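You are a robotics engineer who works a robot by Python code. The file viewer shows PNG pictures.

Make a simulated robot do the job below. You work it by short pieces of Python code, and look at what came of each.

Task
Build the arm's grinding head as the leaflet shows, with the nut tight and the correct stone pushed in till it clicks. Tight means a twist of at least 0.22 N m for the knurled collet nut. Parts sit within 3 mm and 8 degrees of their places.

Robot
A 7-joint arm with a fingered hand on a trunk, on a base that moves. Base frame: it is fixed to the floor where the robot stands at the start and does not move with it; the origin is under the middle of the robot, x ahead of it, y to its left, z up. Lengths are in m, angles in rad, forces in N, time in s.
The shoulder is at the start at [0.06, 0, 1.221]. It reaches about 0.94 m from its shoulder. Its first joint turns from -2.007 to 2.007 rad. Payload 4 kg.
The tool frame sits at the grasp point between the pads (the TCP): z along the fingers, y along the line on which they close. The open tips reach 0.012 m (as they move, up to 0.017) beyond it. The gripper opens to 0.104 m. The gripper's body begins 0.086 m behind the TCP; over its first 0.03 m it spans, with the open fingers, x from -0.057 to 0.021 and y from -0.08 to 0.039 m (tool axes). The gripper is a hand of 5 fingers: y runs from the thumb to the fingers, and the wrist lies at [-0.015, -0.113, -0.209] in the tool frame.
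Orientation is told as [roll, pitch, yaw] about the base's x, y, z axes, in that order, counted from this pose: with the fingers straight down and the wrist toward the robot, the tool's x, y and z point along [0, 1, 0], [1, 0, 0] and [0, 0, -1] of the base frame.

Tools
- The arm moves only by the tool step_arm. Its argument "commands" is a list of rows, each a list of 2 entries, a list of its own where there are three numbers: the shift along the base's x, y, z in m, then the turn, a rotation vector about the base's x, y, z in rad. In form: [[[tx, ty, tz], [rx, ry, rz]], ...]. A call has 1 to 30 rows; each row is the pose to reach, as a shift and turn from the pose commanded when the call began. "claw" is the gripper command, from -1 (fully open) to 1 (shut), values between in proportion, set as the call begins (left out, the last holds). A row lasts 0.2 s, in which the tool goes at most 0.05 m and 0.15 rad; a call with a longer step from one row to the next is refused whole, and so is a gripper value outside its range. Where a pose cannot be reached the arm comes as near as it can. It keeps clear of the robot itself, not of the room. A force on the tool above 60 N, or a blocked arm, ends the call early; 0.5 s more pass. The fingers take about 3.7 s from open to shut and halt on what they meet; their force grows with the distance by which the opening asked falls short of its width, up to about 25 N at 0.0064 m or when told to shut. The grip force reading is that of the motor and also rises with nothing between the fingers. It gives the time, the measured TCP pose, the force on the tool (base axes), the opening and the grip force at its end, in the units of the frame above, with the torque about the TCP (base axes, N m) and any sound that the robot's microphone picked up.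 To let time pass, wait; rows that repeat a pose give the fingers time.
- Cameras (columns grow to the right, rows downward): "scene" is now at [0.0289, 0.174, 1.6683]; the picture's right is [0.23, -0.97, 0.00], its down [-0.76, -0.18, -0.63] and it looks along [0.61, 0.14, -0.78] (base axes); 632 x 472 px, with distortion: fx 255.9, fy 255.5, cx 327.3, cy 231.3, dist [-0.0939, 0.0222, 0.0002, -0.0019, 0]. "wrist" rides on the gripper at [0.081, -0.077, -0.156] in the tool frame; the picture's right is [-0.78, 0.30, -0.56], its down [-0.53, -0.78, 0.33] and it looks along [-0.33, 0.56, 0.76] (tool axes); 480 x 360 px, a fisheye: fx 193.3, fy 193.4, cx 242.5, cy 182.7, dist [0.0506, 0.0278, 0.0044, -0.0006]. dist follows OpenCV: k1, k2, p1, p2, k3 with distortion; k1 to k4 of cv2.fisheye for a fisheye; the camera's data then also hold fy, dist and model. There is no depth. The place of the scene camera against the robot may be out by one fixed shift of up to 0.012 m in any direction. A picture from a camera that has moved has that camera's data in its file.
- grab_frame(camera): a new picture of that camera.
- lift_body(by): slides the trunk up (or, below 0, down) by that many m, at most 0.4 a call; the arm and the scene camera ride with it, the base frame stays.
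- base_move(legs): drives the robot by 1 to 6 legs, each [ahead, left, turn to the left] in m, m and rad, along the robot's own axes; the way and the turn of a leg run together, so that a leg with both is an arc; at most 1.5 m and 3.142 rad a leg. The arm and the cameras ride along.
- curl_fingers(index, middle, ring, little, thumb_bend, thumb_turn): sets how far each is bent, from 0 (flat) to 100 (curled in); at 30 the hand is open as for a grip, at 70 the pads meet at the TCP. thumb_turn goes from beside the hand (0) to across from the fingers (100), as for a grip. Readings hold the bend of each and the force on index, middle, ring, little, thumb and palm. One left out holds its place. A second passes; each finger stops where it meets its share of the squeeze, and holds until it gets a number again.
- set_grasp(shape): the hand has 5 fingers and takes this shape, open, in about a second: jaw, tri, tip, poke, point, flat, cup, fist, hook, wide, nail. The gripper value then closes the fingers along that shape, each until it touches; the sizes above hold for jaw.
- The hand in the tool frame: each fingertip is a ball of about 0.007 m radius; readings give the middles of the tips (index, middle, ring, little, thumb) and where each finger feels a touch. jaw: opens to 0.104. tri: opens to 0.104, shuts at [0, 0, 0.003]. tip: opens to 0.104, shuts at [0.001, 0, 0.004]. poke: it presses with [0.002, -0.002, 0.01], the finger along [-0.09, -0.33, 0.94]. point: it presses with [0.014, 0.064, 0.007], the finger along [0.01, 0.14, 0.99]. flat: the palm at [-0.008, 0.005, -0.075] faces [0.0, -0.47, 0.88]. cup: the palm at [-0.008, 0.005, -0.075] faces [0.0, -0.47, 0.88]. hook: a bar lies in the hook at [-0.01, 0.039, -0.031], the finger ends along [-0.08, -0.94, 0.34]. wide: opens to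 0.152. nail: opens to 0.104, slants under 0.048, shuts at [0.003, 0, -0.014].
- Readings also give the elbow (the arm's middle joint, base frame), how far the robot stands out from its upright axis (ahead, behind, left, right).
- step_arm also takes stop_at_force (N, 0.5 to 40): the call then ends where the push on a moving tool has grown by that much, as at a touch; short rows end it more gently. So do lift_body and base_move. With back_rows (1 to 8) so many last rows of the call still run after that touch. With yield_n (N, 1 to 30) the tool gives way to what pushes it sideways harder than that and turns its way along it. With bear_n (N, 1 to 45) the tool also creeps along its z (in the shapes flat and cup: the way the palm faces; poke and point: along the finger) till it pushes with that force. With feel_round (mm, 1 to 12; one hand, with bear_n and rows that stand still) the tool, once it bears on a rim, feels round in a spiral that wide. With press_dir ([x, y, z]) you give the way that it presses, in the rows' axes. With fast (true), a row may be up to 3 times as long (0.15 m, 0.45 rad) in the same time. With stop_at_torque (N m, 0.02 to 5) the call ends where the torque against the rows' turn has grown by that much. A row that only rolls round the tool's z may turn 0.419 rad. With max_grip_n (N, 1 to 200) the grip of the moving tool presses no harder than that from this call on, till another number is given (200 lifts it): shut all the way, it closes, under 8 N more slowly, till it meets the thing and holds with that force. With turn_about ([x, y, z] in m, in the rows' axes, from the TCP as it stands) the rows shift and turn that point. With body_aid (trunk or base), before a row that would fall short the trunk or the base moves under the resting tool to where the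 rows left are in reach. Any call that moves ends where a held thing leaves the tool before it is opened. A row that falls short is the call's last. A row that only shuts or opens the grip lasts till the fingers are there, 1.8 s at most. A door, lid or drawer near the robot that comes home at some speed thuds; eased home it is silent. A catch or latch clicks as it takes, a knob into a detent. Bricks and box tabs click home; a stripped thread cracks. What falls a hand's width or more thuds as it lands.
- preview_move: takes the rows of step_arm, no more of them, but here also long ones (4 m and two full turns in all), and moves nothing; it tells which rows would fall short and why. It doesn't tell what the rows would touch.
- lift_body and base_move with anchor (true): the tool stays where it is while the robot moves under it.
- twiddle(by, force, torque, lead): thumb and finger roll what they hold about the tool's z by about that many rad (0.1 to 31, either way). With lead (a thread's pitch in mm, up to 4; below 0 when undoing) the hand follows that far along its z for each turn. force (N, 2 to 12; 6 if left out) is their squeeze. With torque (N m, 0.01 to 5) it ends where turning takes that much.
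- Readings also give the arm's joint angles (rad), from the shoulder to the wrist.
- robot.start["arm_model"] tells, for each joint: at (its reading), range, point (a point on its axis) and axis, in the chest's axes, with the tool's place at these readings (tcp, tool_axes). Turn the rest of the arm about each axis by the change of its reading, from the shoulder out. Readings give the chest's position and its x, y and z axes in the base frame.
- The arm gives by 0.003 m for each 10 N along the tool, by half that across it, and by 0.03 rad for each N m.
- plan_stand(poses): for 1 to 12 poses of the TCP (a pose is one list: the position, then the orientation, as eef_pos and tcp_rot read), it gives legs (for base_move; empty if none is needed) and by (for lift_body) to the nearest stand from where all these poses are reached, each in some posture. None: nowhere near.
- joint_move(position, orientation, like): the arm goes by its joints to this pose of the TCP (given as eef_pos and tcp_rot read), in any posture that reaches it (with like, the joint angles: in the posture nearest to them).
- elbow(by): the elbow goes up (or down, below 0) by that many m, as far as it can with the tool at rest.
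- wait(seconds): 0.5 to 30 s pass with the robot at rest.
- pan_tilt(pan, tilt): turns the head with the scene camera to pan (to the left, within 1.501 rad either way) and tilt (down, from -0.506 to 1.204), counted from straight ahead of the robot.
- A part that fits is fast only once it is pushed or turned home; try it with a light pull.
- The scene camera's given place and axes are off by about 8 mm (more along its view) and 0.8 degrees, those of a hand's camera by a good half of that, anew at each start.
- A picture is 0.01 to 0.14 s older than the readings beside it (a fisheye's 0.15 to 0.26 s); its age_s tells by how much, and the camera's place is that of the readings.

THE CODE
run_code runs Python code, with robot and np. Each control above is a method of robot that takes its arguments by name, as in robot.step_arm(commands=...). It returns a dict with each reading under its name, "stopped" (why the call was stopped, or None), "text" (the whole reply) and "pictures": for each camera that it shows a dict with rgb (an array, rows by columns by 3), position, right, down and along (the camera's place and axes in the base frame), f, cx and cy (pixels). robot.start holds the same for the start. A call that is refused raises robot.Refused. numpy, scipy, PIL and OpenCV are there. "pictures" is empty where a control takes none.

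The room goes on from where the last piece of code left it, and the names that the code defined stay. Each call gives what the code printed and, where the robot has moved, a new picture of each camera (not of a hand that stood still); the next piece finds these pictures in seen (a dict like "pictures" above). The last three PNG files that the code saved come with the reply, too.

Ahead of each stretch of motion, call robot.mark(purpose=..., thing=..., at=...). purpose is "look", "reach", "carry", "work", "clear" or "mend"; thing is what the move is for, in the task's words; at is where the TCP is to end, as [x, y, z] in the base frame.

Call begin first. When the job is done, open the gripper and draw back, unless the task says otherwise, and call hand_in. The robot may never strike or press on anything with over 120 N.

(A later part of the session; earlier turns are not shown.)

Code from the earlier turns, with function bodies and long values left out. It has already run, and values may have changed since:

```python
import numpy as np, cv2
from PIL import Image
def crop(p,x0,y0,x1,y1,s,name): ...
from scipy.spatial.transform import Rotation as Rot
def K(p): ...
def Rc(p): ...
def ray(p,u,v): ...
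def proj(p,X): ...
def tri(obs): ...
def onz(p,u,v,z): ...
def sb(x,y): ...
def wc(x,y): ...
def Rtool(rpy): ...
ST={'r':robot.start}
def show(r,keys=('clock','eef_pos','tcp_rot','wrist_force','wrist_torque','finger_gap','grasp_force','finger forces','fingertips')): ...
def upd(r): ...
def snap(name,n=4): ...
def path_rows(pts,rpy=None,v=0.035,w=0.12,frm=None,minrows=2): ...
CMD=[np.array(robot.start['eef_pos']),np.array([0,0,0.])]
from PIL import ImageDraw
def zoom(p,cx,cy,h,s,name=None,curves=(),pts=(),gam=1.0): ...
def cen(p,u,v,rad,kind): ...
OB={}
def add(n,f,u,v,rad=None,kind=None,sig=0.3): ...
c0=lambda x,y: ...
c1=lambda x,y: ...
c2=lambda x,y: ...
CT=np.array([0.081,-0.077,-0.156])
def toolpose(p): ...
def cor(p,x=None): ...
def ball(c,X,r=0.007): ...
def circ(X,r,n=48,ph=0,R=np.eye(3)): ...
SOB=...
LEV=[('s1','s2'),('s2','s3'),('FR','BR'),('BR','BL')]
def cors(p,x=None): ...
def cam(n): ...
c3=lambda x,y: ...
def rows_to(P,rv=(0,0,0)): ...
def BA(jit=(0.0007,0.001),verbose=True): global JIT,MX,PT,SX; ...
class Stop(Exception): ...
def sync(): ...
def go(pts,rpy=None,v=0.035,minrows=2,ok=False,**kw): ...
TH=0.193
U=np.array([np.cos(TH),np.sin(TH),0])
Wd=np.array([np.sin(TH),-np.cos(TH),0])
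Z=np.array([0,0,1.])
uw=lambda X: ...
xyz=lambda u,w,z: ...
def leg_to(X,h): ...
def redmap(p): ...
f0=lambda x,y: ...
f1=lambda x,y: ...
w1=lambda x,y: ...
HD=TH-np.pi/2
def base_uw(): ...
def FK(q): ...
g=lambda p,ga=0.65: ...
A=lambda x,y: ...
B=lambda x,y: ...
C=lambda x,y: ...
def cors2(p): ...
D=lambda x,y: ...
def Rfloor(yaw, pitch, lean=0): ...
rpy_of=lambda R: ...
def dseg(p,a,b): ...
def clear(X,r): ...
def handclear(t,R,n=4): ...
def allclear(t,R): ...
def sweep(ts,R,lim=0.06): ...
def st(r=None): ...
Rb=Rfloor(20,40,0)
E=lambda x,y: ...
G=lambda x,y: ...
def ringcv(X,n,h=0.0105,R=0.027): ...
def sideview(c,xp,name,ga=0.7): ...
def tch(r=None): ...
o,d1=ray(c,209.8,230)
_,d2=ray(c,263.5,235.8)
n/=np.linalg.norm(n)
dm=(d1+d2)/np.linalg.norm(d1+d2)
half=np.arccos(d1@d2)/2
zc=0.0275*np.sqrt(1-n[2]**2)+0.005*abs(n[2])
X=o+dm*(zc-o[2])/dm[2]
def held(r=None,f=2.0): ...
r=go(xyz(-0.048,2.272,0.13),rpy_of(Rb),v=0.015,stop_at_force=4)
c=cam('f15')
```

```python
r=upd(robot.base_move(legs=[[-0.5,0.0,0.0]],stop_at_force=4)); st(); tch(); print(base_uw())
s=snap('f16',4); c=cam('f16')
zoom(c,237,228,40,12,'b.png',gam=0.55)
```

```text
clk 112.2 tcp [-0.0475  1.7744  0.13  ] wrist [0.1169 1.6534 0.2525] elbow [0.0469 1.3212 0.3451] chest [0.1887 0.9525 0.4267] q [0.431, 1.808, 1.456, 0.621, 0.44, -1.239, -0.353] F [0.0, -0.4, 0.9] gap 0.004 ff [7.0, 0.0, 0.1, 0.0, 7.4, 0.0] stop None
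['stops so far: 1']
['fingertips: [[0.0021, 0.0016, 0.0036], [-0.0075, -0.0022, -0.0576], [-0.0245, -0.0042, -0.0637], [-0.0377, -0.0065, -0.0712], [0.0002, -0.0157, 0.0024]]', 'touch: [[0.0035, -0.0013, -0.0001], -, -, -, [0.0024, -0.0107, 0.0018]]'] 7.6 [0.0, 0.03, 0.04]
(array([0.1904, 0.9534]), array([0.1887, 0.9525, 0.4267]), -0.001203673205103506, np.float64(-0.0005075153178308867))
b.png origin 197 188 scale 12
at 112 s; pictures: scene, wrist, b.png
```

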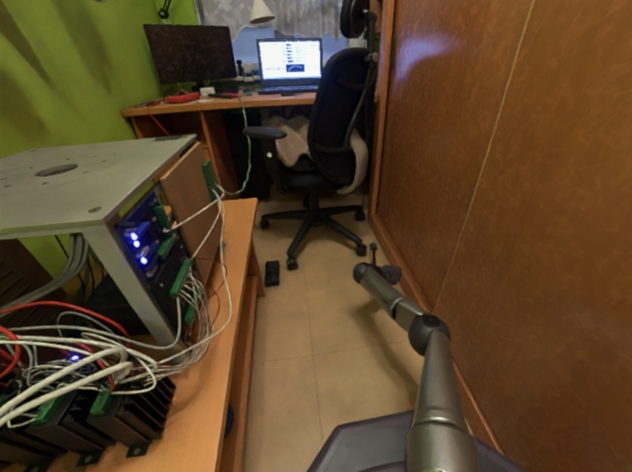

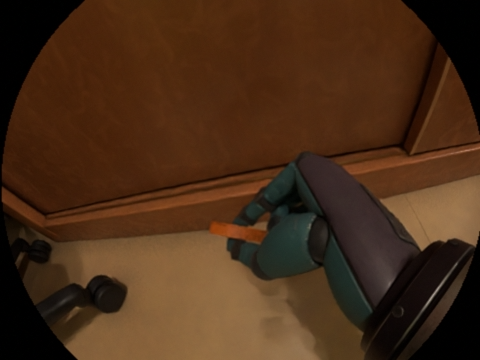

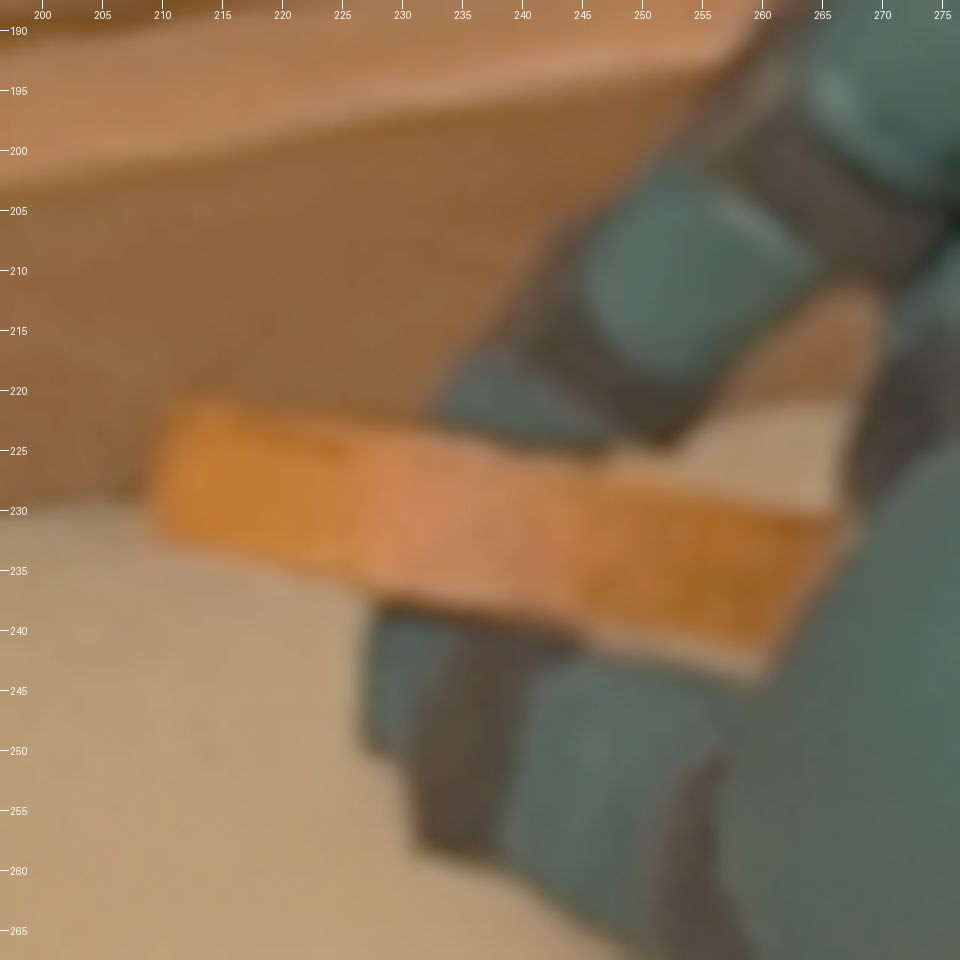

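```python
def ringpose(c,l,rr,R_=0.0275):
    o,d1=ray(c,*l); _,d2=ray(c,*rr); n=np.cross(d1,d2); n/=np.linalg.norm(n); dm=(d1+d2)/np.linalg.norm(d1+d2); half=np.arccos(d1@d2)/2
    return c['Rt'].T@(o+dm*R_/np.sin(half)-c['t']),c['Rt'].T@n
rc,rn=ringpose(c,(209.6,227),(264.2,236.4)); print(rc,rn)
def Rlevel(az,up):
    f=np.array([0,0,1.])-up*up[2]; f/=np.linalg.norm(f); Tt=np.array([f,np.cross(up,f),up]).T
    F=np.array([np.cos(az),np.sin(az),0]); return np.array([F,np.cross(Z,F),Z]).T@Tt.T
r=upd(robot.elbow(by=0.1)); st(); held(); sync()
Rcar=Rlevel(HD+0.15,rn)
rows=path_rows([xyz(0.17,1.56,0.36)],rpy_of(Rcar),frm=CMD); print(len(rows),np.linalg.norm(rows[-1][1])); print(robot.preview_move(commands=rows)['text'])
Ra=Rtool(CMD[1])
for row in rows[::3]:
    R=Rot.from_rotvec(row[1]).as_matrix()@Ra; print(uw(CMD[0]+row[0]),uw(CMD[0]+row[0]+R@[-0.015,-0.113,-0.209]),uw(CMD[0]+row[0]+R@CT))
```

```text
[-0.0052 -0.0013  0.0148] [-0.2975 -0.9304  0.2139]
clk 114.1 tcp [-0.0475  1.7745  0.1299] wrist [0.1169 1.6535 0.2524] elbow [0.0971 1.3485 0.4313] chest [0.1875 0.9524 0.4282] q [0.265, 1.567, 0.51, 0.616, 1.312, -1.009, -0.141] F [-0.8, 0.2, -0.3] gap 0.0 ff [12.4, 0.1, 0.0, 0.1, 12.6, 0.0] stop None
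['stops so far: 1']
22 1.9520872292716476
every row is in reach
fingertips at the last pose, as now bent (base frame): [[0.465, -1.5, 0.361], [0.453, -1.44, 0.353], [0.465, -1.427, 0.358], [0.473, -1.417, 0.362], [0.46, -1.498, 0.373]]
[-0.0439  1.7709  0.1336] [0.1166 1.6484 0.2598] [0.0461 1.7313 0.2984]
[-0.022   1.7493  0.1568] [0.116  1.618  0.2996] [0.0382 1.6971 0.3314]
[0.01   1.7178 0.1907] [0.1112 1.5711 0.3486] [0.0252 1.6457 0.3679]
[0.0478 1.6805 0.2306] [0.103  1.5136 0.3912] [0.0121 1.5847 0.393 ]
[0.087  1.6419 0.2721] [0.097  1.4537 0.4176] [0.0069 1.5238 0.4004]
[0.1233 1.6061 0.3105] [0.0984 1.4003 0.4276] [0.0144 1.4718 0.3938]
[0.1524 1.5774 0.3414] [0.1069 1.3601 0.4275] [0.031  1.4345 0.3824]
[0.17 1.56 0.36] [0.116  1.3374 0.4249] [0.0462 1.4141 0.3742]
at 114 s; pictures: scene, wrist
```

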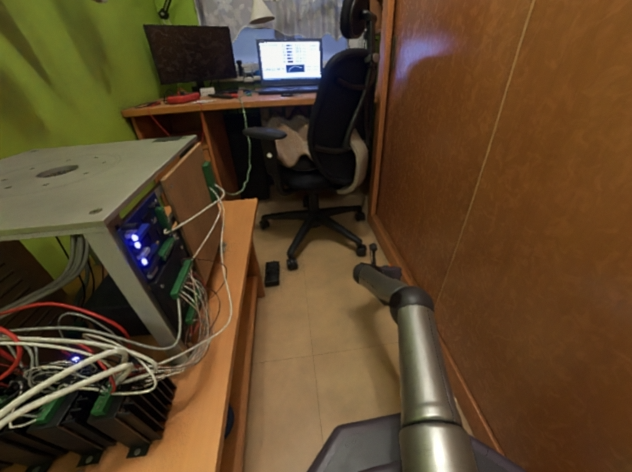

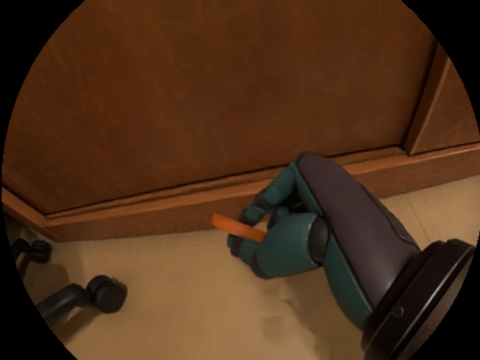

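```python
tch(); print(ST['r']['bend'])
s=snap('f17',4); c=cam('f17')
zoom(c,237,228,40,12,'b.png',gam=0.7)
```

```text
['fingertips: [[0.0022, -0.0006, 0.0028], [-0.0075, -0.0022, -0.0576], [-0.0245, -0.0042, -0.0637], [-0.0377, -0.0065, -0.0712], [0.002, -0.0129, 0.0014]]', 'touch: [[0.0025, -0.0013, -0.007], -, -, -, [0.0034, -0.0103, -0.004]]'] 12.2 [0.02, -0.02, 0.0]
[71.0, 100.0, 100.0, 100.0, 63.0, 100.0]
b.png origin 197 188 scale 12
at 114 s; pictures: b.png
```

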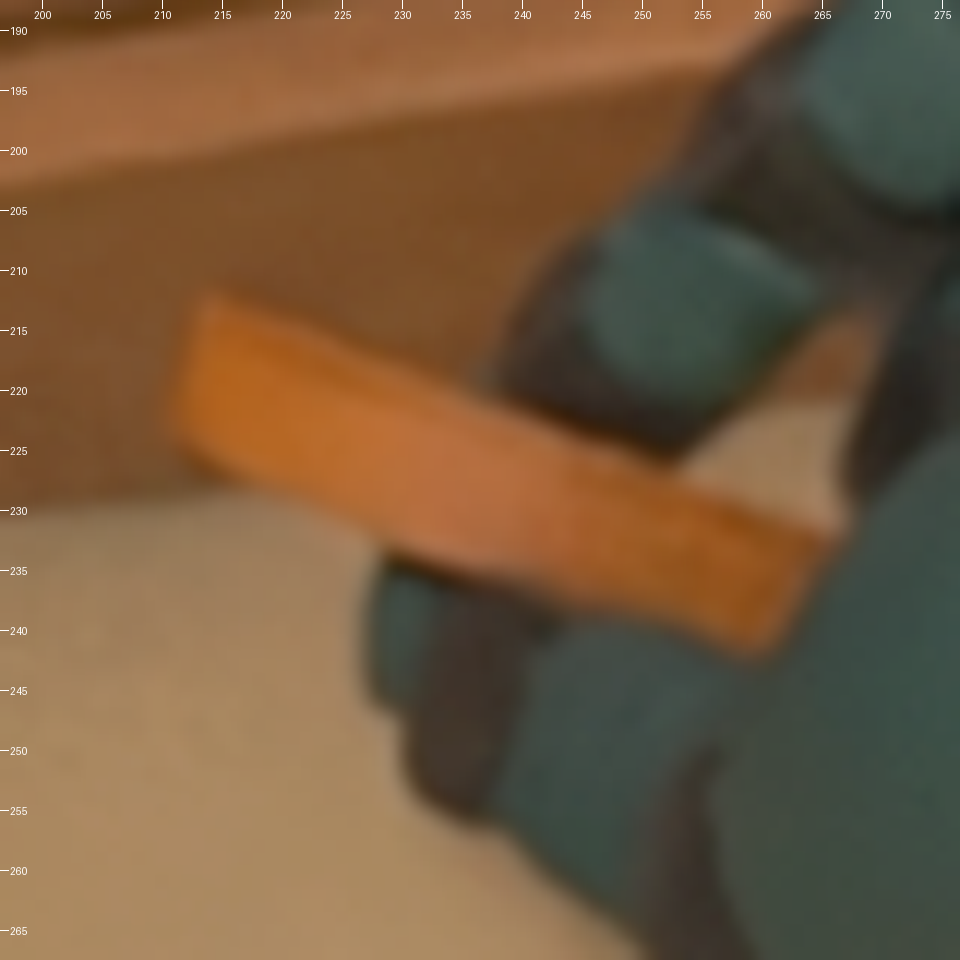

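```python
r=go([xyz(0.09,1.66,0.21),xyz(0.235,1.42,0.34)],[0,0,HD+0.15],v=0.03); st(); tch(); held()
r=upd(robot.lift_body(by=0.4)); held()
r=upd(robot.lift_body(by=0.39)); st(); held(); print(base_uw(),r['stands out'])
```

```text
clk 119.8 tcp [0.2346 1.4175 0.3416] wrist [0.2029 1.3093 0.5513] elbow [0.2049 1.0418 0.7759] chest [0.1897 0.9535 0.4303] q [-0.482, 0.094, -0.452, 2.187, 0.428, 0.253, -0.485] F [0.3, 0.6, 0.6] gap 0.0 ff [11.8, 0.0, 0.0, 0.1, 10.4, 0.0] stop None
['stops so far: 1']
['fingertips: [[0.0057, -0.0008, 0.0027], [-0.0075, -0.0022, -0.0576], [-0.0245, -0.0042, -0.0637], [-0.0377, -0.0065, -0.0712], [0.0001, -0.0127, 0.0022]]', 'touch: [[0.0052, 0.0, -0.0083], -, -, -, [0.0021, -0.009, -0.0046]]'] 11.9 [0.01, 0.01, -0.01]
clk 125.6 tcp [0.2362 1.4185 0.7418] wrist [0.2045 1.3103 0.9515] elbow [0.2057 1.0422 1.175 ] chest [0.1884 0.9529 0.8277] q [-0.536, 0.098, -0.506, 2.185, 0.44, 0.255, -0.494] F [0.2, 0.6, 0.8] gap 0.0013 ff [3.2, 0.0, 0.0, 0.1, 1.1, 0.0] stop None
['stops so far: 1']
Traceback (most recent call last):
  File "code53", line 3, in <module>
    r=upd(robot.lift_body(by=0.4)); held()
                                    ~~~~^^
  File "code49", line 4, in held
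    if r['finger forces'][4]<f or r['stopped']: st(); raise Stop('grip or stop')
                                                      ^^^^^^^^^^^^^^^^^^^^^^^^^^
Stop: grip or stop
at 126 s; pictures: scene, wrist
```

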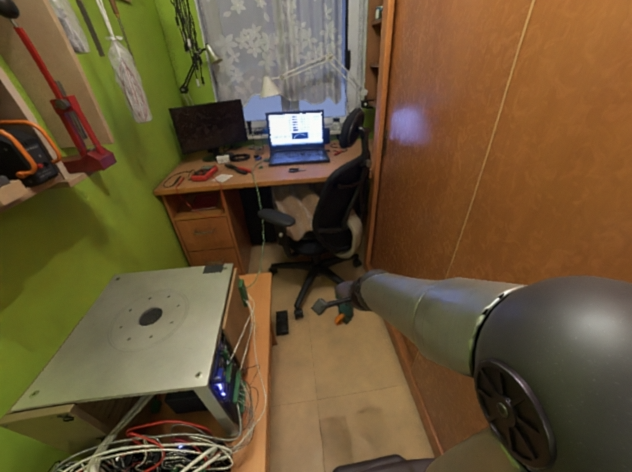

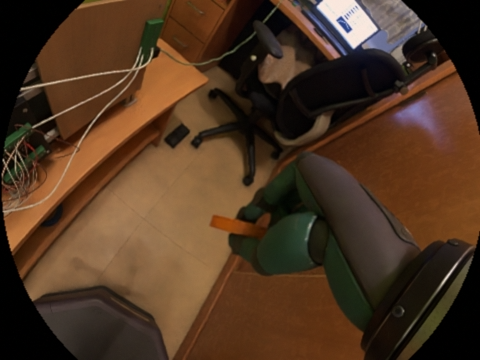

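```python
tch(); print(ST['r']['bend'])
s=snap('f18',4); c=cam('f18')
zoom(c,237,228,40,12,'b.png',gam=0.7); zoom(s['scene'],343,315,20,24,'a.png',gam=0.7)
```

```text
['fingertips: [[0.0042, -0.0011, 0.0031], [-0.008, -0.0021, -0.0591], [-0.0245, -0.0042, -0.0637], [-0.0377, -0.0065, -0.0712], [0.0014, -0.0122, 0.0017]]', 'touch: [[0.0054, 0.0001, -0.0118], -, -, -, [0.0038, -0.0137, -0.0211]]'] 8.1 [-0.01, 0.02, -0.02]
[71.0, 100.0, 100.0, 100.0, 66.0, 100.0]
b.png origin 197 188 scale 12
a.png origin 323 295 scale 24
at 126 s; pictures: b.png, a.png
```

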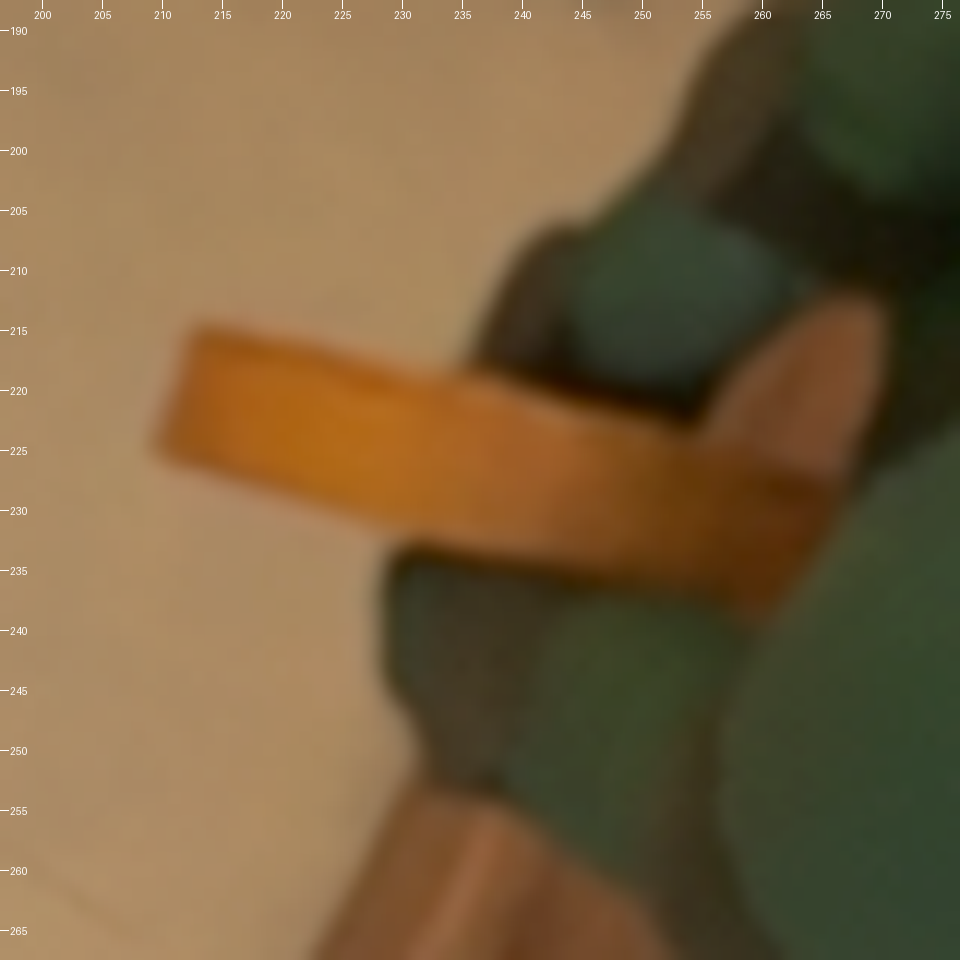

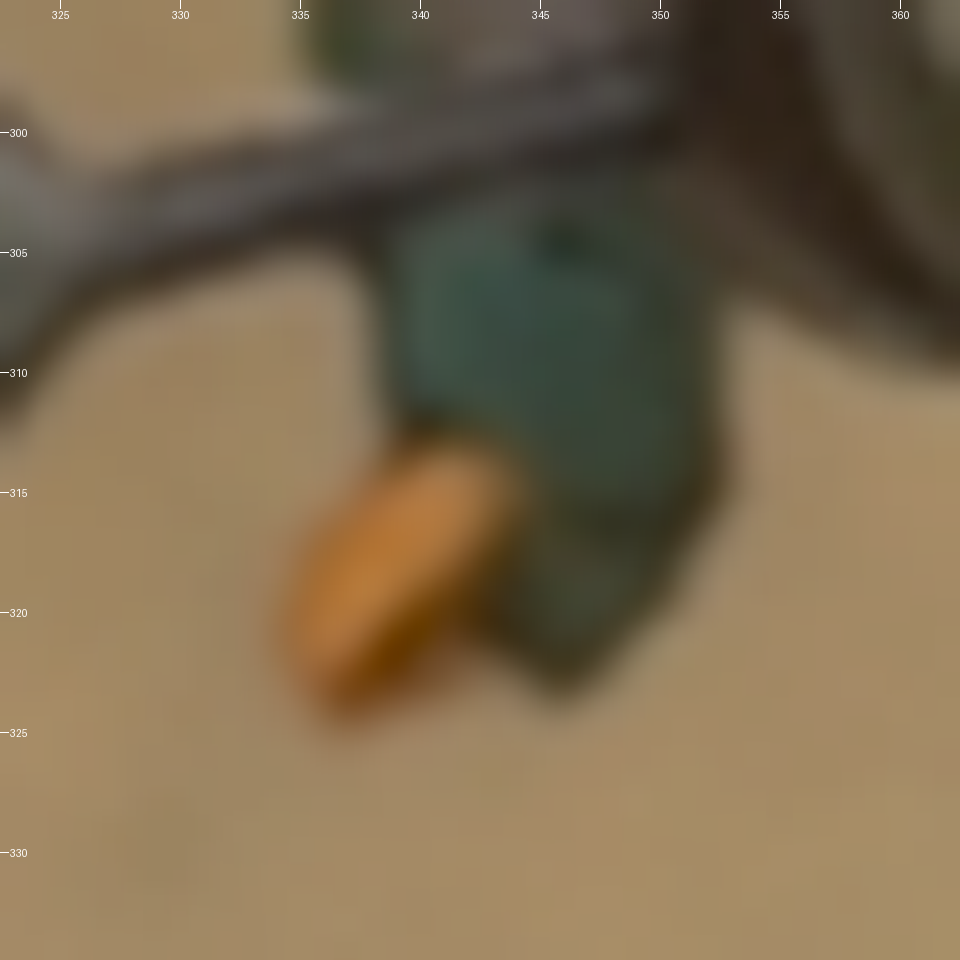

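```python
r=upd(robot.lift_body(by=0.39)); st(); tch()
if r['stopped'] is None and r['finger forces'][0]+r['finger forces'][4]>0.4:
    r=upd(robot.base_move(legs=[leg_to(xyz(0.188,0.40,0),HD)])); st(); tch(); print(base_uw())
```

```text
clk 131.2 tcp [0.2356 1.4184 1.1302] wrist [0.2039 1.3102 1.3399] elbow [0.2067 1.041  1.5703] chest [0.1891 0.9533 1.2199] q [-0.525, 0.099, -0.497, 2.187, 0.452, 0.253, -0.508] F [-0.9, -0.1, 0.3] gap 0.0 ff [6.4, 0.1, 0.1, 0.0, 1.8, 0.0] stop None
['stops so far: 1']
['fingertips: [[0.0042, -0.0011, 0.0031], [-0.008, -0.0021, -0.0591], [-0.0245, -0.0042, -0.0637], [-0.0377, -0.0065, -0.0712], [0.0022, -0.0117, 0.0018]]', 'touch: [[0.0049, -0.0011, -0.0129], -, -, -, [0.0026, -0.0159, -0.0225]]'] 8.7 [-0.03, 0.02, 0.0]
clk 134.5 tcp [0.2337 0.8676 1.1308] wrist [0.2029 0.7584 1.3401] elbow [0.2028 0.4872 1.5674] chest [0.1859 0.4026 1.2191] q [-0.532, 0.094, -0.501, 2.192, 0.443, 0.244, -0.499] F [0.5, -0.1, -0.3] gap 0.0 ff [6.3, 0.1, 0.1, 0.1, 1.8, 0.1] stop None
['stops so far: 1']
['fingertips: [[0.0042, -0.0011, 0.0031], [-0.008, -0.0021, -0.0591], [-0.0245, -0.0042, -0.0637], [-0.0377, -0.0065, -0.0712], [0.0022, -0.0117, 0.0018]]', 'touch: [[0.0051, -0.001, -0.0133], -, -, -, [0.0029, -0.0154, -0.0224]]'] 9.2 [0.01, -0.01, 0.03]
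(array([0.1874, 0.4047]), array([0.1859, 0.4026, 1.2191]), -0.001203673205103506, np.float64(0.000806706634069787))
at 134 s; pictures: scene, wrist
```

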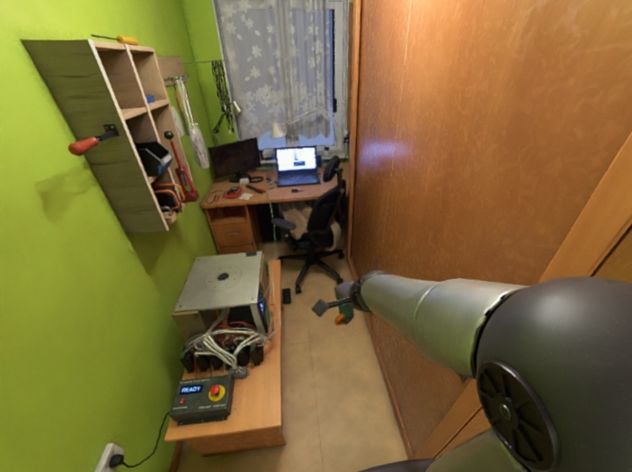

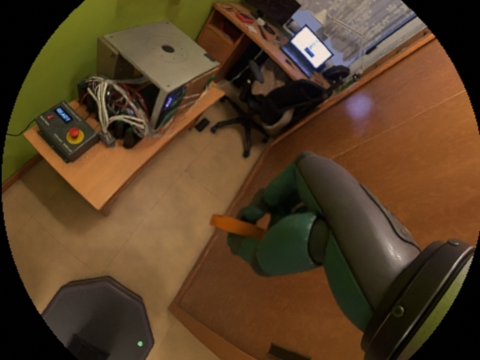

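```python
def leg_from(A_,h0,X,h):
    dh=h-h0; d=np.array(X[:2])-np.array(A_[:2]); a=h0+dh/2; k=1 if abs(dh)<1e-4 else (dh/2)/np.sin(dh/2)
    return [float(k*(np.cos(a)*d[0]+np.sin(a)*d[1])),float(k*(-np.sin(a)*d[0]+np.cos(a)*d[1])),float(dh)]
P1=xyz(0.07,0.14,0)
r=upd(robot.base_move(legs=[leg_to(P1,HD),leg_from(P1,HD,xyz(0.085,-0.10,0),TH)])); st(); tch(); print(r['robot x, y, heading'],r['tcp_rot'])
r=upd(robot.pan_tilt(pan=0.0,tilt=0.95))
s=snap('g0',4); c=cam('g0')
crop(c,0,0,300,260,4,'a.png')
for f in PT: print(f,proj(c,PT[f]))
```

```text
clk 140.4 tcp [ 0.5502 -0.1544  1.131 ] wrist [ 0.4414 -0.1223  1.3403] elbow [ 0.1728 -0.1231  1.5666] chest [ 0.0845 -0.103   1.2207] q [-0.532, 0.094, -0.501, 2.192, 0.442, 0.244, -0.497] F [0.6, -1.1, 0.2] gap 0.0 ff [6.5, 0.0, 0.1, 0.0, 2.0, 0.0] stop None
['stops so far: 1', 'cut short: leg 2']
['fingertips: [[0.0042, -0.0011, 0.0031], [-0.008, -0.0021, -0.0591], [-0.0245, -0.0042, -0.0637], [-0.0377, -0.0065, -0.0712], [0.0022, -0.0117, 0.0018]]', 'touch: [[0.0046, -0.0015, -0.0124], -, -, -, [0.0021, -0.0146, -0.0208]]'] 8.8 [0.0, 0.0, -0.05]
[0.0643, 0.12, 0.206] [-0.003, 0.002, 0.353]
BL [[199.2392  97.44  ]]
BR [[297.8356 193.572 ]]
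FR [[250.0619 315.3173]]
co [[237.6407 217.6254]]
coh [[238.4229 217.8423]]
gr [[283.7168 211.6956]]
hub [[255.9544 266.3453]]
nut [[235.5331 154.544 ]]
pk [[272.3461 199.026 ]]
s1 [[142.7705 183.6381]]
s2 [[180.6528 216.0125]]
s3 [[201.6998 188.0668]]
sp [[184.8483 172.2339]]
at 142 s; pictures: scene, wrist, a.png
```

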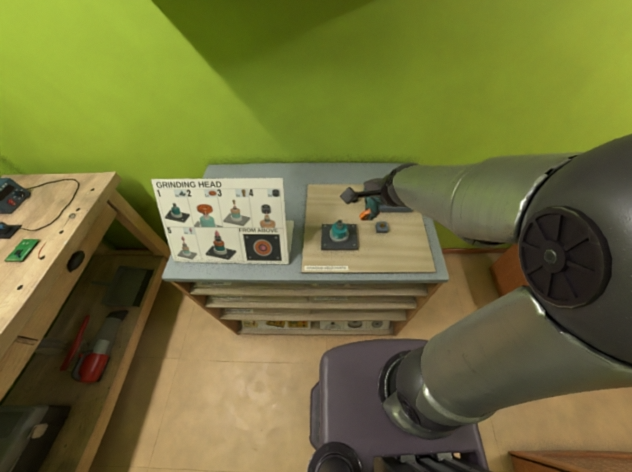

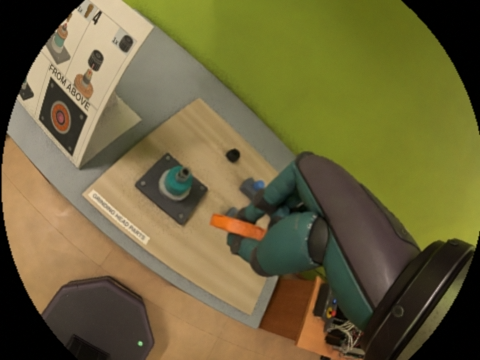

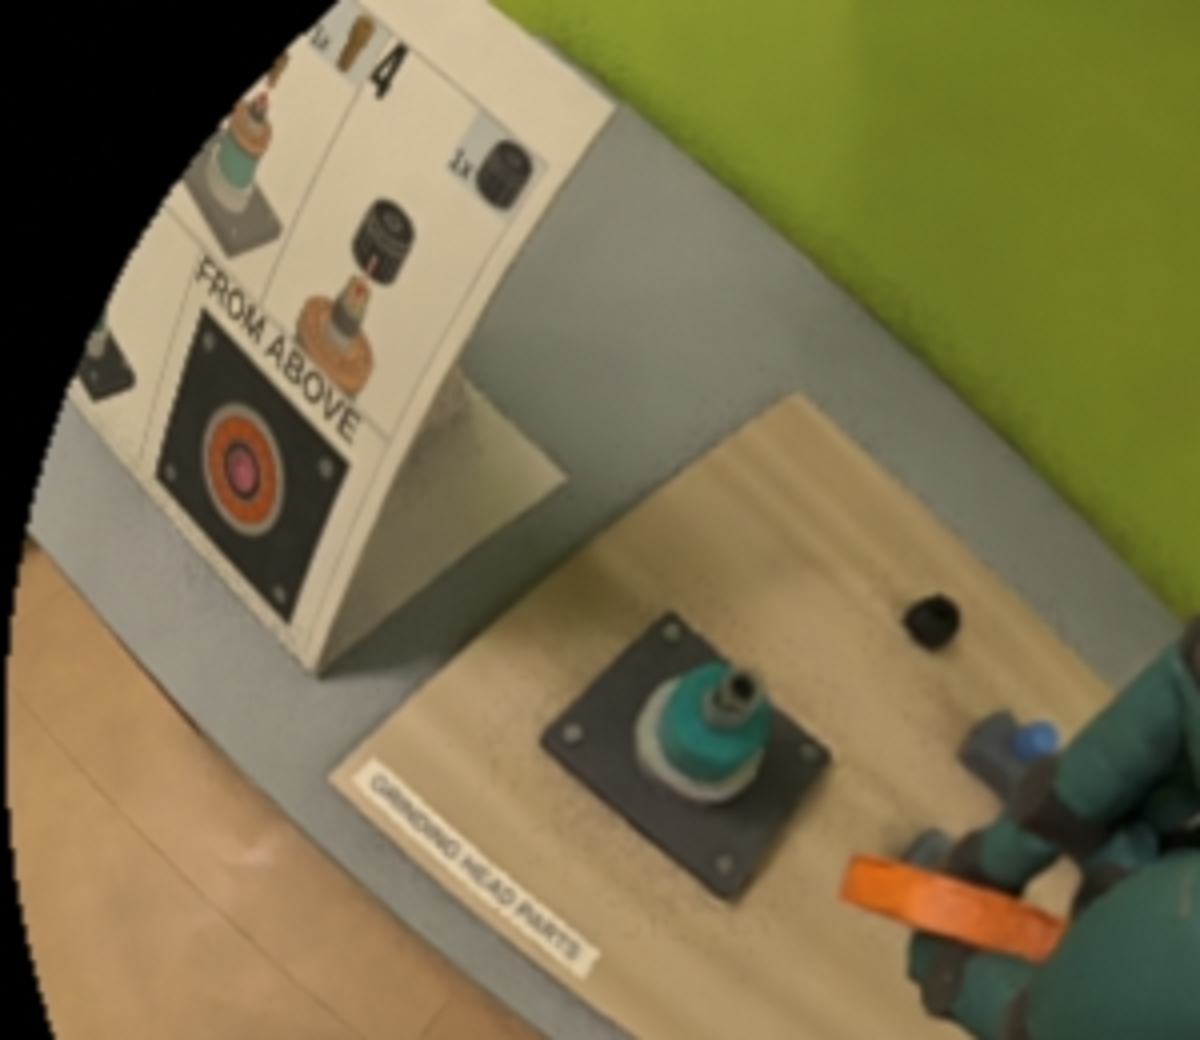

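```python
PT['s4']=PT['s1']+PT['s3']-PT['s2']
def auto(n,fs):
    c=cam(n)
    for f in fs:
        X=PT[f]; u,v=proj(c,X)[0]; sc=193/np.linalg.norm(X-c['position'])
        if f=='sp': add(n,f,u,v,0.0085*sc,'d',0.25)
        elif f[0]=='s': add(n,f,u,v,0.0075*sc,'b',0.3)
auto('v6',['sp','s1','s2','s3']); auto('v7',['sp','s1','s2','s3','s4']); auto('g0',['sp','s1','s2','s3','s4'])
add('g0','BL',797/4-.5,391/4-.5,sig=.8); add('v6','BL',459/2.5-.5,139/2.5-.5,sig=.8)
SOB['s4']=((305.7,231.0),.4); LEV.append(('s3','s4'))
so=BA()
c=cam('g0'); zoom(c,237,228,40,12,'b.png',gam=0.8)
def topview(c,X,h,z,name=None,n=900,ga=0.8,step=0.01):
    q=uw(np.array(X)); a=np.linspace(-h,h,n); Wm,Um=np.meshgrid(q[1]+a,q[0]-a)
    m=proj(c,np.outer(Um.ravel(),U)+np.outer(Wm.ravel(),Wd)+z*Z).astype(np.float32).reshape(n,n,2)
    im=Image.fromarray(cv2.remap(g(c,ga),m[...,0],m[...,1],cv2.INTER_LANCZOS4)); d=ImageDraw.Draw(im); k=int(h/step)
    for i in range(-k,k+1):
        for j in range(-k,k+1): x,y=(n-1)*(0.5+i*step/h/2),(n-1)*(0.5+j*step/h/2); d.ellipse([x-1,y-1,x+1,y+1],fill='red' if i==j==0 else 'white')
    if name: im.save(name)
    return im
topview(cam('v7'),PT['sp'],0.075,0.884,'a.png'); topview(cam('v6'),PT['sp'],0.075,0.884,'c.png')
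print([ (f,uw(PT[f])) for f in PT])
```

```text
v6 sp (np.float64(123.3), np.float64(114.1)) (np.float64(124.07), np.float64(113.66))
v6 s1 (np.float64(75.0), np.float64(140.1)) (np.float64(75.1), np.float64(139.09))
v6 s2 (np.float64(122.4), np.float64(192.7)) (np.float64(122.69), np.float64(192.04))
v6 s3 (np.float64(163.8), np.float64(156.5)) (np.float64(167.65), np.float64(152.96))
v7 sp (np.float64(213.5), np.float64(232.5)) (np.float64(213.55), np.float64(231.28))
v7 s1 (np.float64(150.4), np.float64(224.8)) (np.float64(150.86), np.float64(223.39))
v7 s2 (np.float64(190.8), np.float64(281.5)) (np.float64(191.75), np.float64(280.85))
v7 s3 (np.float64(228.1), np.float64(248.1)) (np.float64(228.65), np.float64(247.3))
v7 s4 (np.float64(193.7), np.float64(197.4)) (np.float64(194.3), np.float64(196.28))
g0 sp (np.float64(184.8), np.float64(172.2)) (np.float64(185.06), np.float64(171.52))
g0 s1 (np.float64(142.8), np.float64(183.6)) (np.float64(142.55), np.float64(182.73))
g0 s2 (np.float64(180.7), np.float64(216.0)) (np.float64(180.69), np.float64(215.58))
g0 s3 (np.float64(201.7), np.float64(188.1)) (np.float64(204.89), np.float64(183.41))
g0 s4 (np.float64(167.9), np.float64(158.1)) (np.float64(167.49), np.float64(157.34))
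g0 BL (198.8, 97.2) (198.75, 97.25)
v6 BL (183.1, 55.1) (183.1, 55.1)
cost 99.96490602937855 n 226 mount [-0.0014  0.0113  0.0069 -0.0022 -0.0036  0.0008] [0.0011 0.001  0.0014 0.0024 0.0022 0.002 ] scene [ 0.0092  0.0035 -0.0117 -0.0019 -0.0068  0.0107]
BL [0.8401 0.5258 0.8703] [0.0024 0.0025 0.0009]
BR [0.9263 0.0756 0.8703] [0.0031 0.0018 0.0008]
FR [ 0.5145 -0.0037  0.8702] [0.0013 0.0011 0.0007]
co [0.657  0.1957 0.8999] [0.0023 0.0013 0.0027]
coh [0.6545 0.1948 0.9058] [0.004  0.0022 0.0051]
gr [0.7764 0.1078 0.9122] [0.0025 0.0011 0.002 ]
hub [0.6126 0.0724 0.8858] [0.0019 0.0013 0.0031]
nut [0.7798 0.3142 0.8996] [0.005  0.0036 0.0038]
pk [0.7654 0.1615 0.9192] [0.0025 0.0012 0.002 ]
s1 [0.5392 0.3906 0.8875] [0.0014 0.001  0.0017]
s2 [0.5585 0.2882 0.8877] [0.0013 0.0009 0.0016]
s3 [0.6422 0.3045 0.8878] [0.0015 0.001  0.0017]
s4 [0.6218 0.4065 0.8878] [0.0016 0.0011 0.0017]
sp [0.5897 0.3472 0.9678] [0.0013 0.0009 0.0016]
g0 [-0.     -0.      0.0003 -0.0003 -0.      0.0002]
v0 [-0.0004 -0.0002  0.     -0.0002  0.0003 -0.0003]
v1 [ 0.0002  0.0001  0.0002  0.0004  0.0001 -0.0003]
v2 [-0.0006  0.0004 -0.0011  0.0003  0.0004  0.0004]
v3 [ 0.0005 -0.      0.     -0.     -0.0004  0.    ]
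v4 [-0.0001  0.0002  0.0002 -0.0001  0.      0.0001]
v6 [ 0.0003 -0.0003  0.0004 -0.0004 -0.0002 -0.    ]
v7 [ 0.      0.     -0.0002  0.0002 -0.0002 -0.    ]
b.png origin 197 188 scale 12
[('BL', array([ 0.9254, -0.3549,  0.8703])), ('BR', array([0.9236, 0.1035, 0.8703])), ('FR', array([0.5043, 0.1023, 0.8702])), ('co', array([ 0.6824, -0.0661,  0.8999])), ('coh', array([ 0.6797, -0.0657,  0.9058])), ('gr', array([0.7827, 0.0431, 0.9122])), ('hub', array([0.6151, 0.0464, 0.8858])), ('nut', array([ 0.8256, -0.1588,  0.8996])), ('pk', array([ 0.7822, -0.0117,  0.9192])), ('s1', array([ 0.6041, -0.2799,  0.8875])), ('s2', array([ 0.6034, -0.1757,  0.8877])), ('s3', array([ 0.6887, -0.1757,  0.8878])), ('s4', array([ 0.6882, -0.2797,  0.8878])), ('sp', array([ 0.6453, -0.2277,  0.9678]))]
at 142 s; pictures: b.png, a.png, c.png
```

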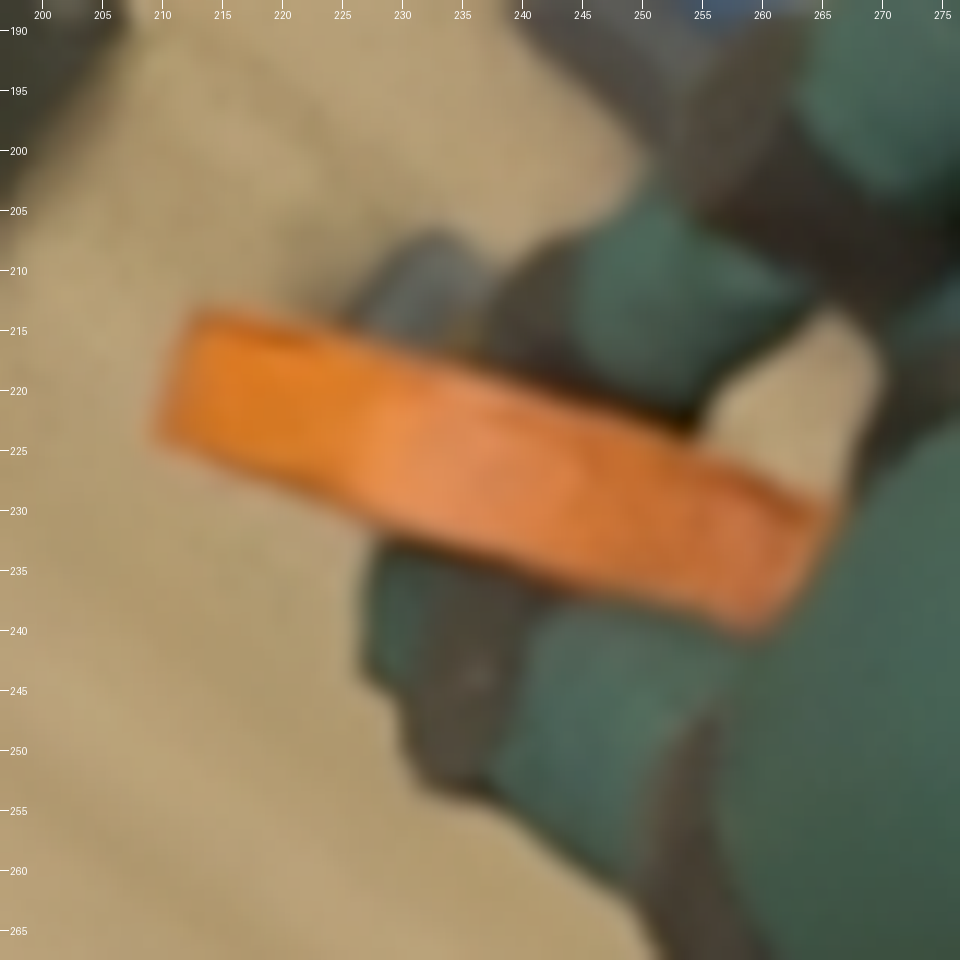

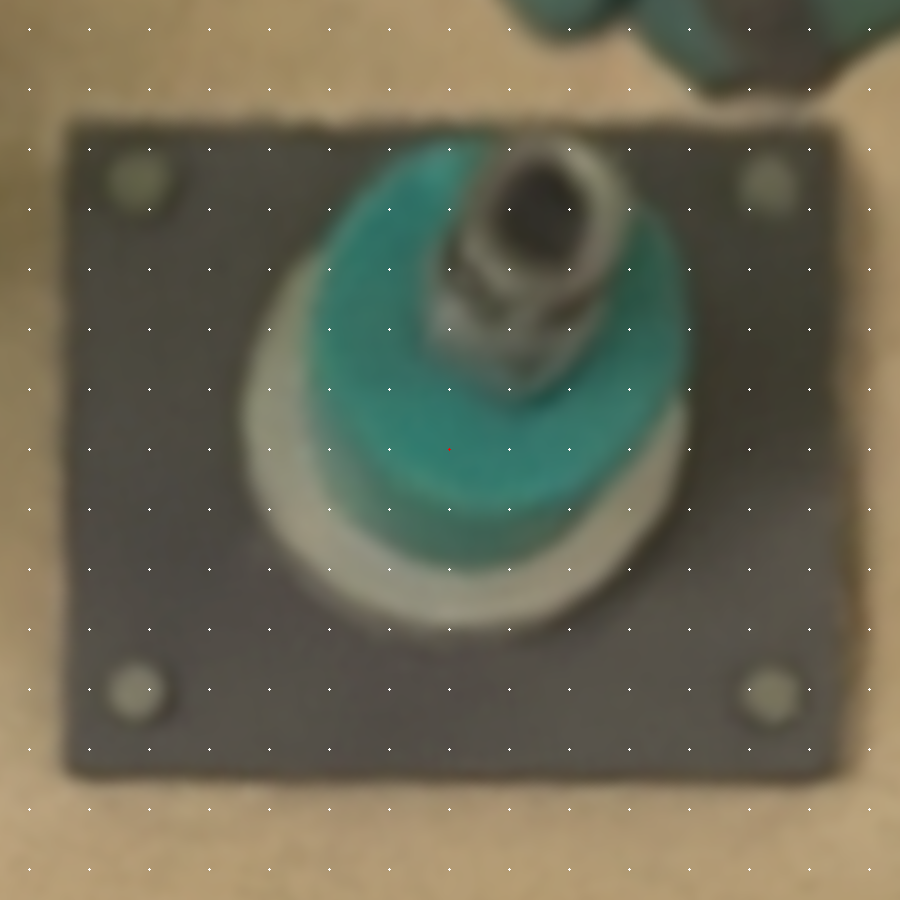

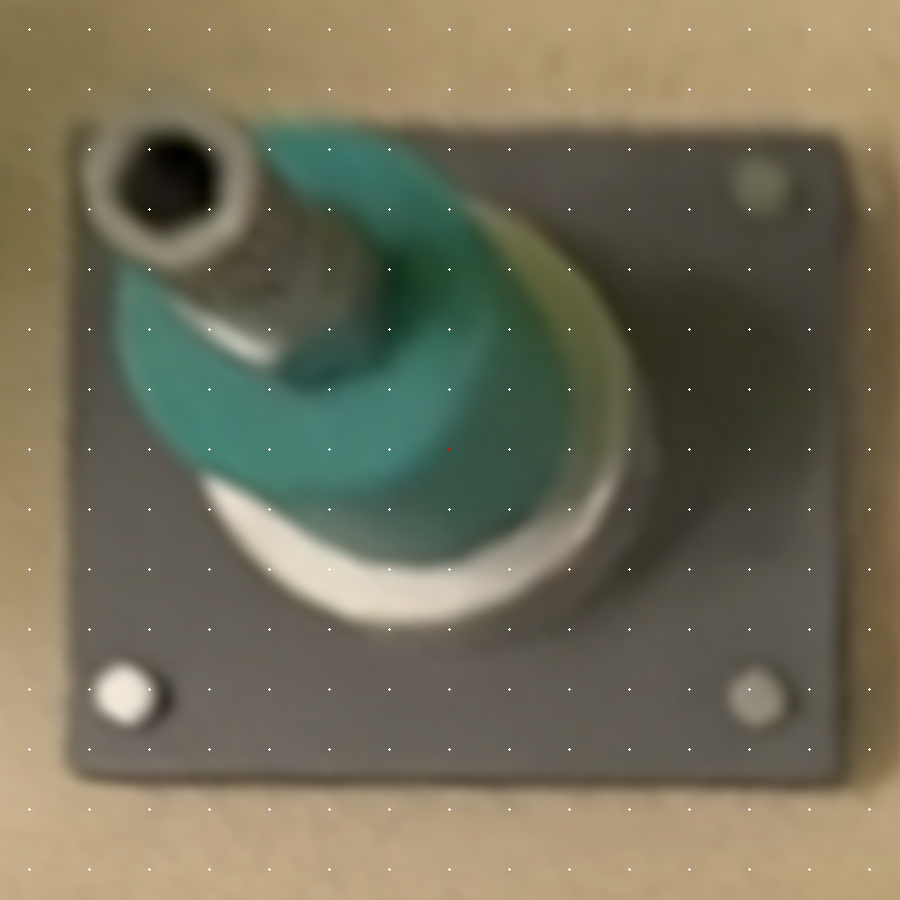

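```python
OB[('v6','s3')]=((164.3,155.8),.4); OB[('g0','s3')]=((201.7,187.2),.4)
so=BA(verbose=False); print(PT['sp'])
c=cam('g0'); rc,rn=ringpose(c,(210.8,218.3),(266,236.3)); print(rc,rn)
nt=-rn; dt=np.array([0,0,1.])-nt*nt[2]; dt/=np.linalg.norm(dt)
phi=0.8; th=np.radians(25); F=np.array([np.cos(phi),np.sin(phi),0]); Lf=np.cross(Z,F)
nw=np.cos(th)*F-np.sin(th)*Z; dw=-np.cos(th)*Z-np.sin(th)*F
Rl=np.array([nw,dw,np.cross(nw,dw)]).T@np.array([nt,dt,np.cross(nt,dt)])
print(rpy_of(Rl),[Rl[:,1]@a for a in(F,Lf,Z)])
cen0=xyz(0.755,-0.235,0.8702)-0.0275*dw-0.005*nw; T0=cen0-Rl@np.array([0.001,-0.003,0.001]); print(T0)
sync()
pts=[np.r_[T0[:2],1.06],T0+[0,0,0.012]]
print(robot.preview_move(commands=path_rows(pts+[T0+0.025*F+0.02*Lf],rpy_of(Rl),frm=CMD))['text'])
robot.mark(purpose='mend',thing='orange fan ring, laid flat to grip anew',at=[float(x) for x in T0])
r=go(pts,rpy_of(Rl),v=0.03); st(); tch()
s=snap('g1',4); c=cam('g1'); zoom(c,237,228,40,12,'b.png',gam=0.8); print(c['t'])
```

```text
cost 30.032192856653257 n 226 mount [-0.0011  0.011   0.0067 -0.0021 -0.0026  0.0002] [0.0011 0.001  0.0014 0.0024 0.0022 0.002 ] scene [ 0.0093  0.0032 -0.0121 -0.0019 -0.007   0.0104]
[0.5895 0.3471 0.968 ]
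[-0.0004 -0.0004  0.0055] [-0.1784 -0.9356  0.3047]
[-0.1713  0.7297  0.546 ] [np.float64(0.7214619873381187), np.float64(-0.1872613557569936), np.float64(-0.6666526722860907)]
[0.7038 0.3814 0.8961]
would fall short: row 16 (row 16: joint 4 at its end (1 is at the shoulder); short by 0.008 m and 0.017 rad; no clear posture reaches the last pose from here; it does with the base 0.1 m ahead and 0.0 to the left; it does with the tool turned by [0.157, -0.209, 0.035] rad about the base axes; with body_aid the robot looks for a place from which the rows are in reach)
fingertips at the last pose, as now bent (base frame): [[0.702, 0.414, 0.894], [0.738, 0.435, 0.942], [0.75, 0.423, 0.95], [0.759, 0.416, 0.957], [0.697, 0.409, 0.902]]
clk 146.9 tcp [ 0.7625 -0.2389  0.9094] wrist [ 0.8063 -0.2767  1.1403] elbow [ 0.4726 -0.2193  1.2436] chest [ 0.0863 -0.1044  1.2177] q [-0.328, 1.504, -0.433, 0.394, 0.304, 1.33, -0.25] F [0.2, 0.0, -0.5] gap 0.0 ff [6.5, 0.0, 0.0, 0.0, 2.0, 0.1] stop None
['stops so far: 1']
['fingertips: [[0.0042, -0.0011, 0.0031], [-0.008, -0.0021, -0.0591], [-0.0245, -0.0042, -0.0637], [-0.0377, -0.0065, -0.0712], [0.0022, -0.0117, 0.0018]]', 'touch: [[0.0051, -0.0009, -0.0131], -, -, -, [0.0028, -0.0152, -0.0217]]'] 8.9 [0.03, -0.01, -0.02]
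b.png origin 197 188 scale 12
[0.7008 0.3807 0.9083]
at 147 s; pictures: scene, wrist, b.png
```

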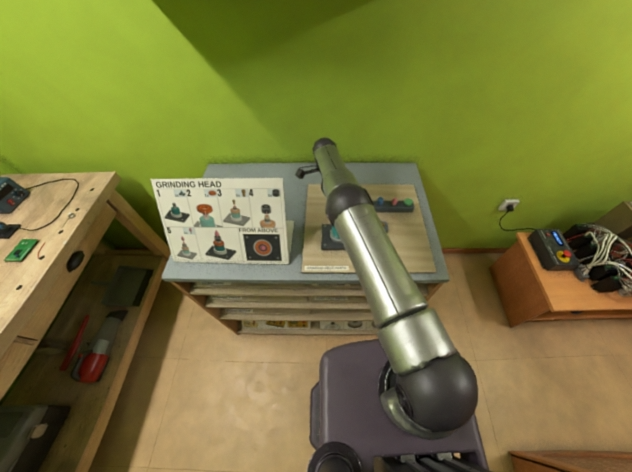

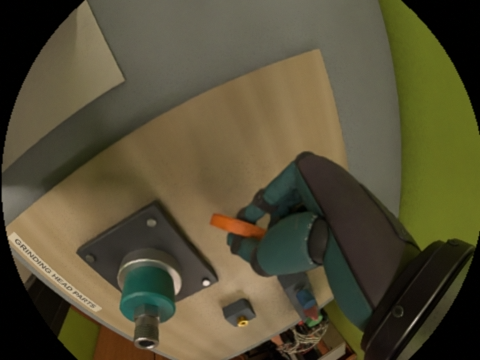

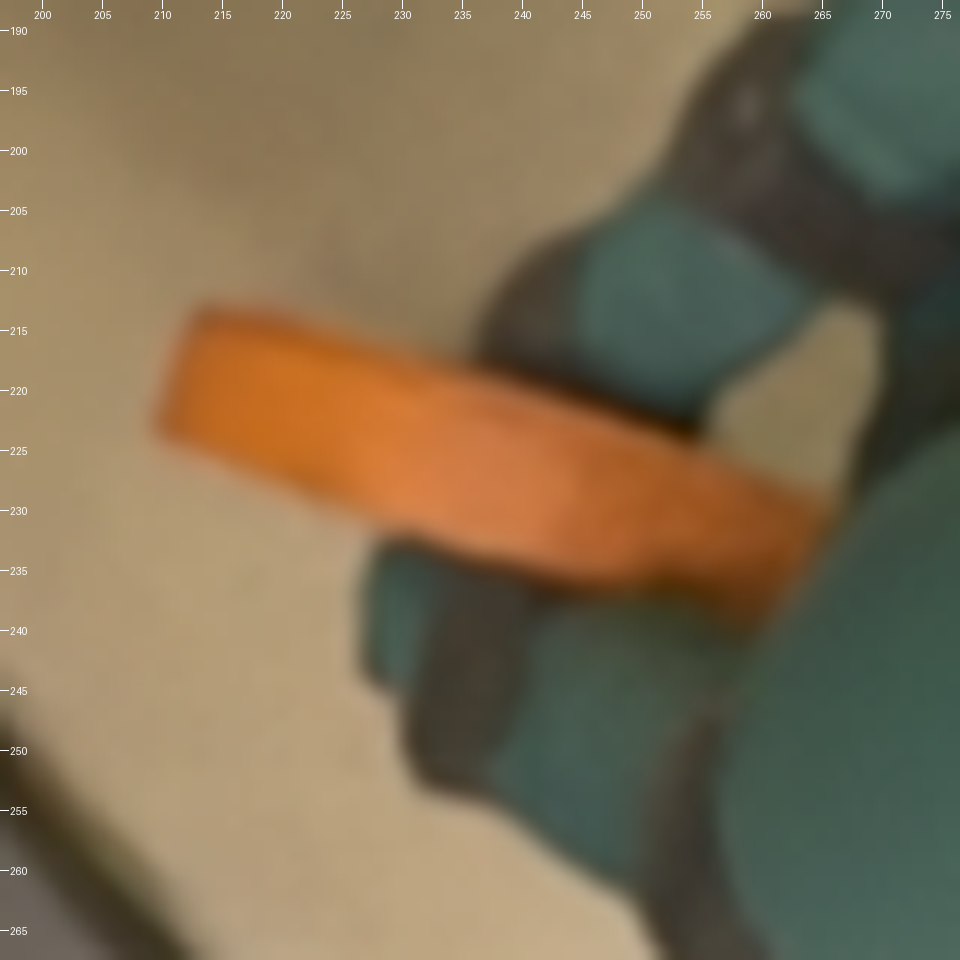

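```python
P_=[CMD[0]-[0,0,d] for d in [0.002,0.004]+list(np.arange(0.005,0.0181,0.001))]
r=upd(robot.step_arm(commands=rows_to(P_),stop_at_force=2)); st(); tch(); sync(); print(CMD)
s=snap('g2',4); c=cam('g2'); zoom(c,237,228,40,12,'a.png',gam=0.8)
```

```text
clk 149.9 tcp [ 0.764  -0.2405  0.896 ] wrist [ 0.8078 -0.2784  1.1269] elbow [ 0.4731 -0.2171  1.2276] chest [ 0.0863 -0.1043  1.2177] q [-0.319, 1.538, -0.429, 0.356, 0.302, 1.332, -0.243] F [-0.6, -0.3, 1.0] gap 0.0 ff [8.2, 0.1, 0.0, 0.0, 2.1, 0.0] stop stopped in row 12: the force on the tool changed by as much as was asked; the commanded pose now lies on the row's line, as far along as the tool got
['stops so far: 1', "stopped in row 12: the force on the tool changed by as much as was asked; the commanded pose now lies on the row's line, as far along as the tool got"]
['fingertips: [[0.0063, -0.0013, 0.0033], [-0.008, -0.0021, -0.0591], [-0.0245, -0.0042, -0.0637], [-0.0377, -0.0065, -0.0712], [0.0022, -0.0117, 0.0018]]', 'touch: [[0.0065, -0.0015, -0.0134], -, -, -, [0.0041, -0.015, -0.0223]]'] 10.5 [0.02, 0.02, 0.01]
[array([0.703 , 0.3813, 0.8965]), array([-0.1662,  0.7287,  0.5464])]
a.png origin 197 188 scale 12
at 150 s; pictures: scene, wrist, a.png
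```

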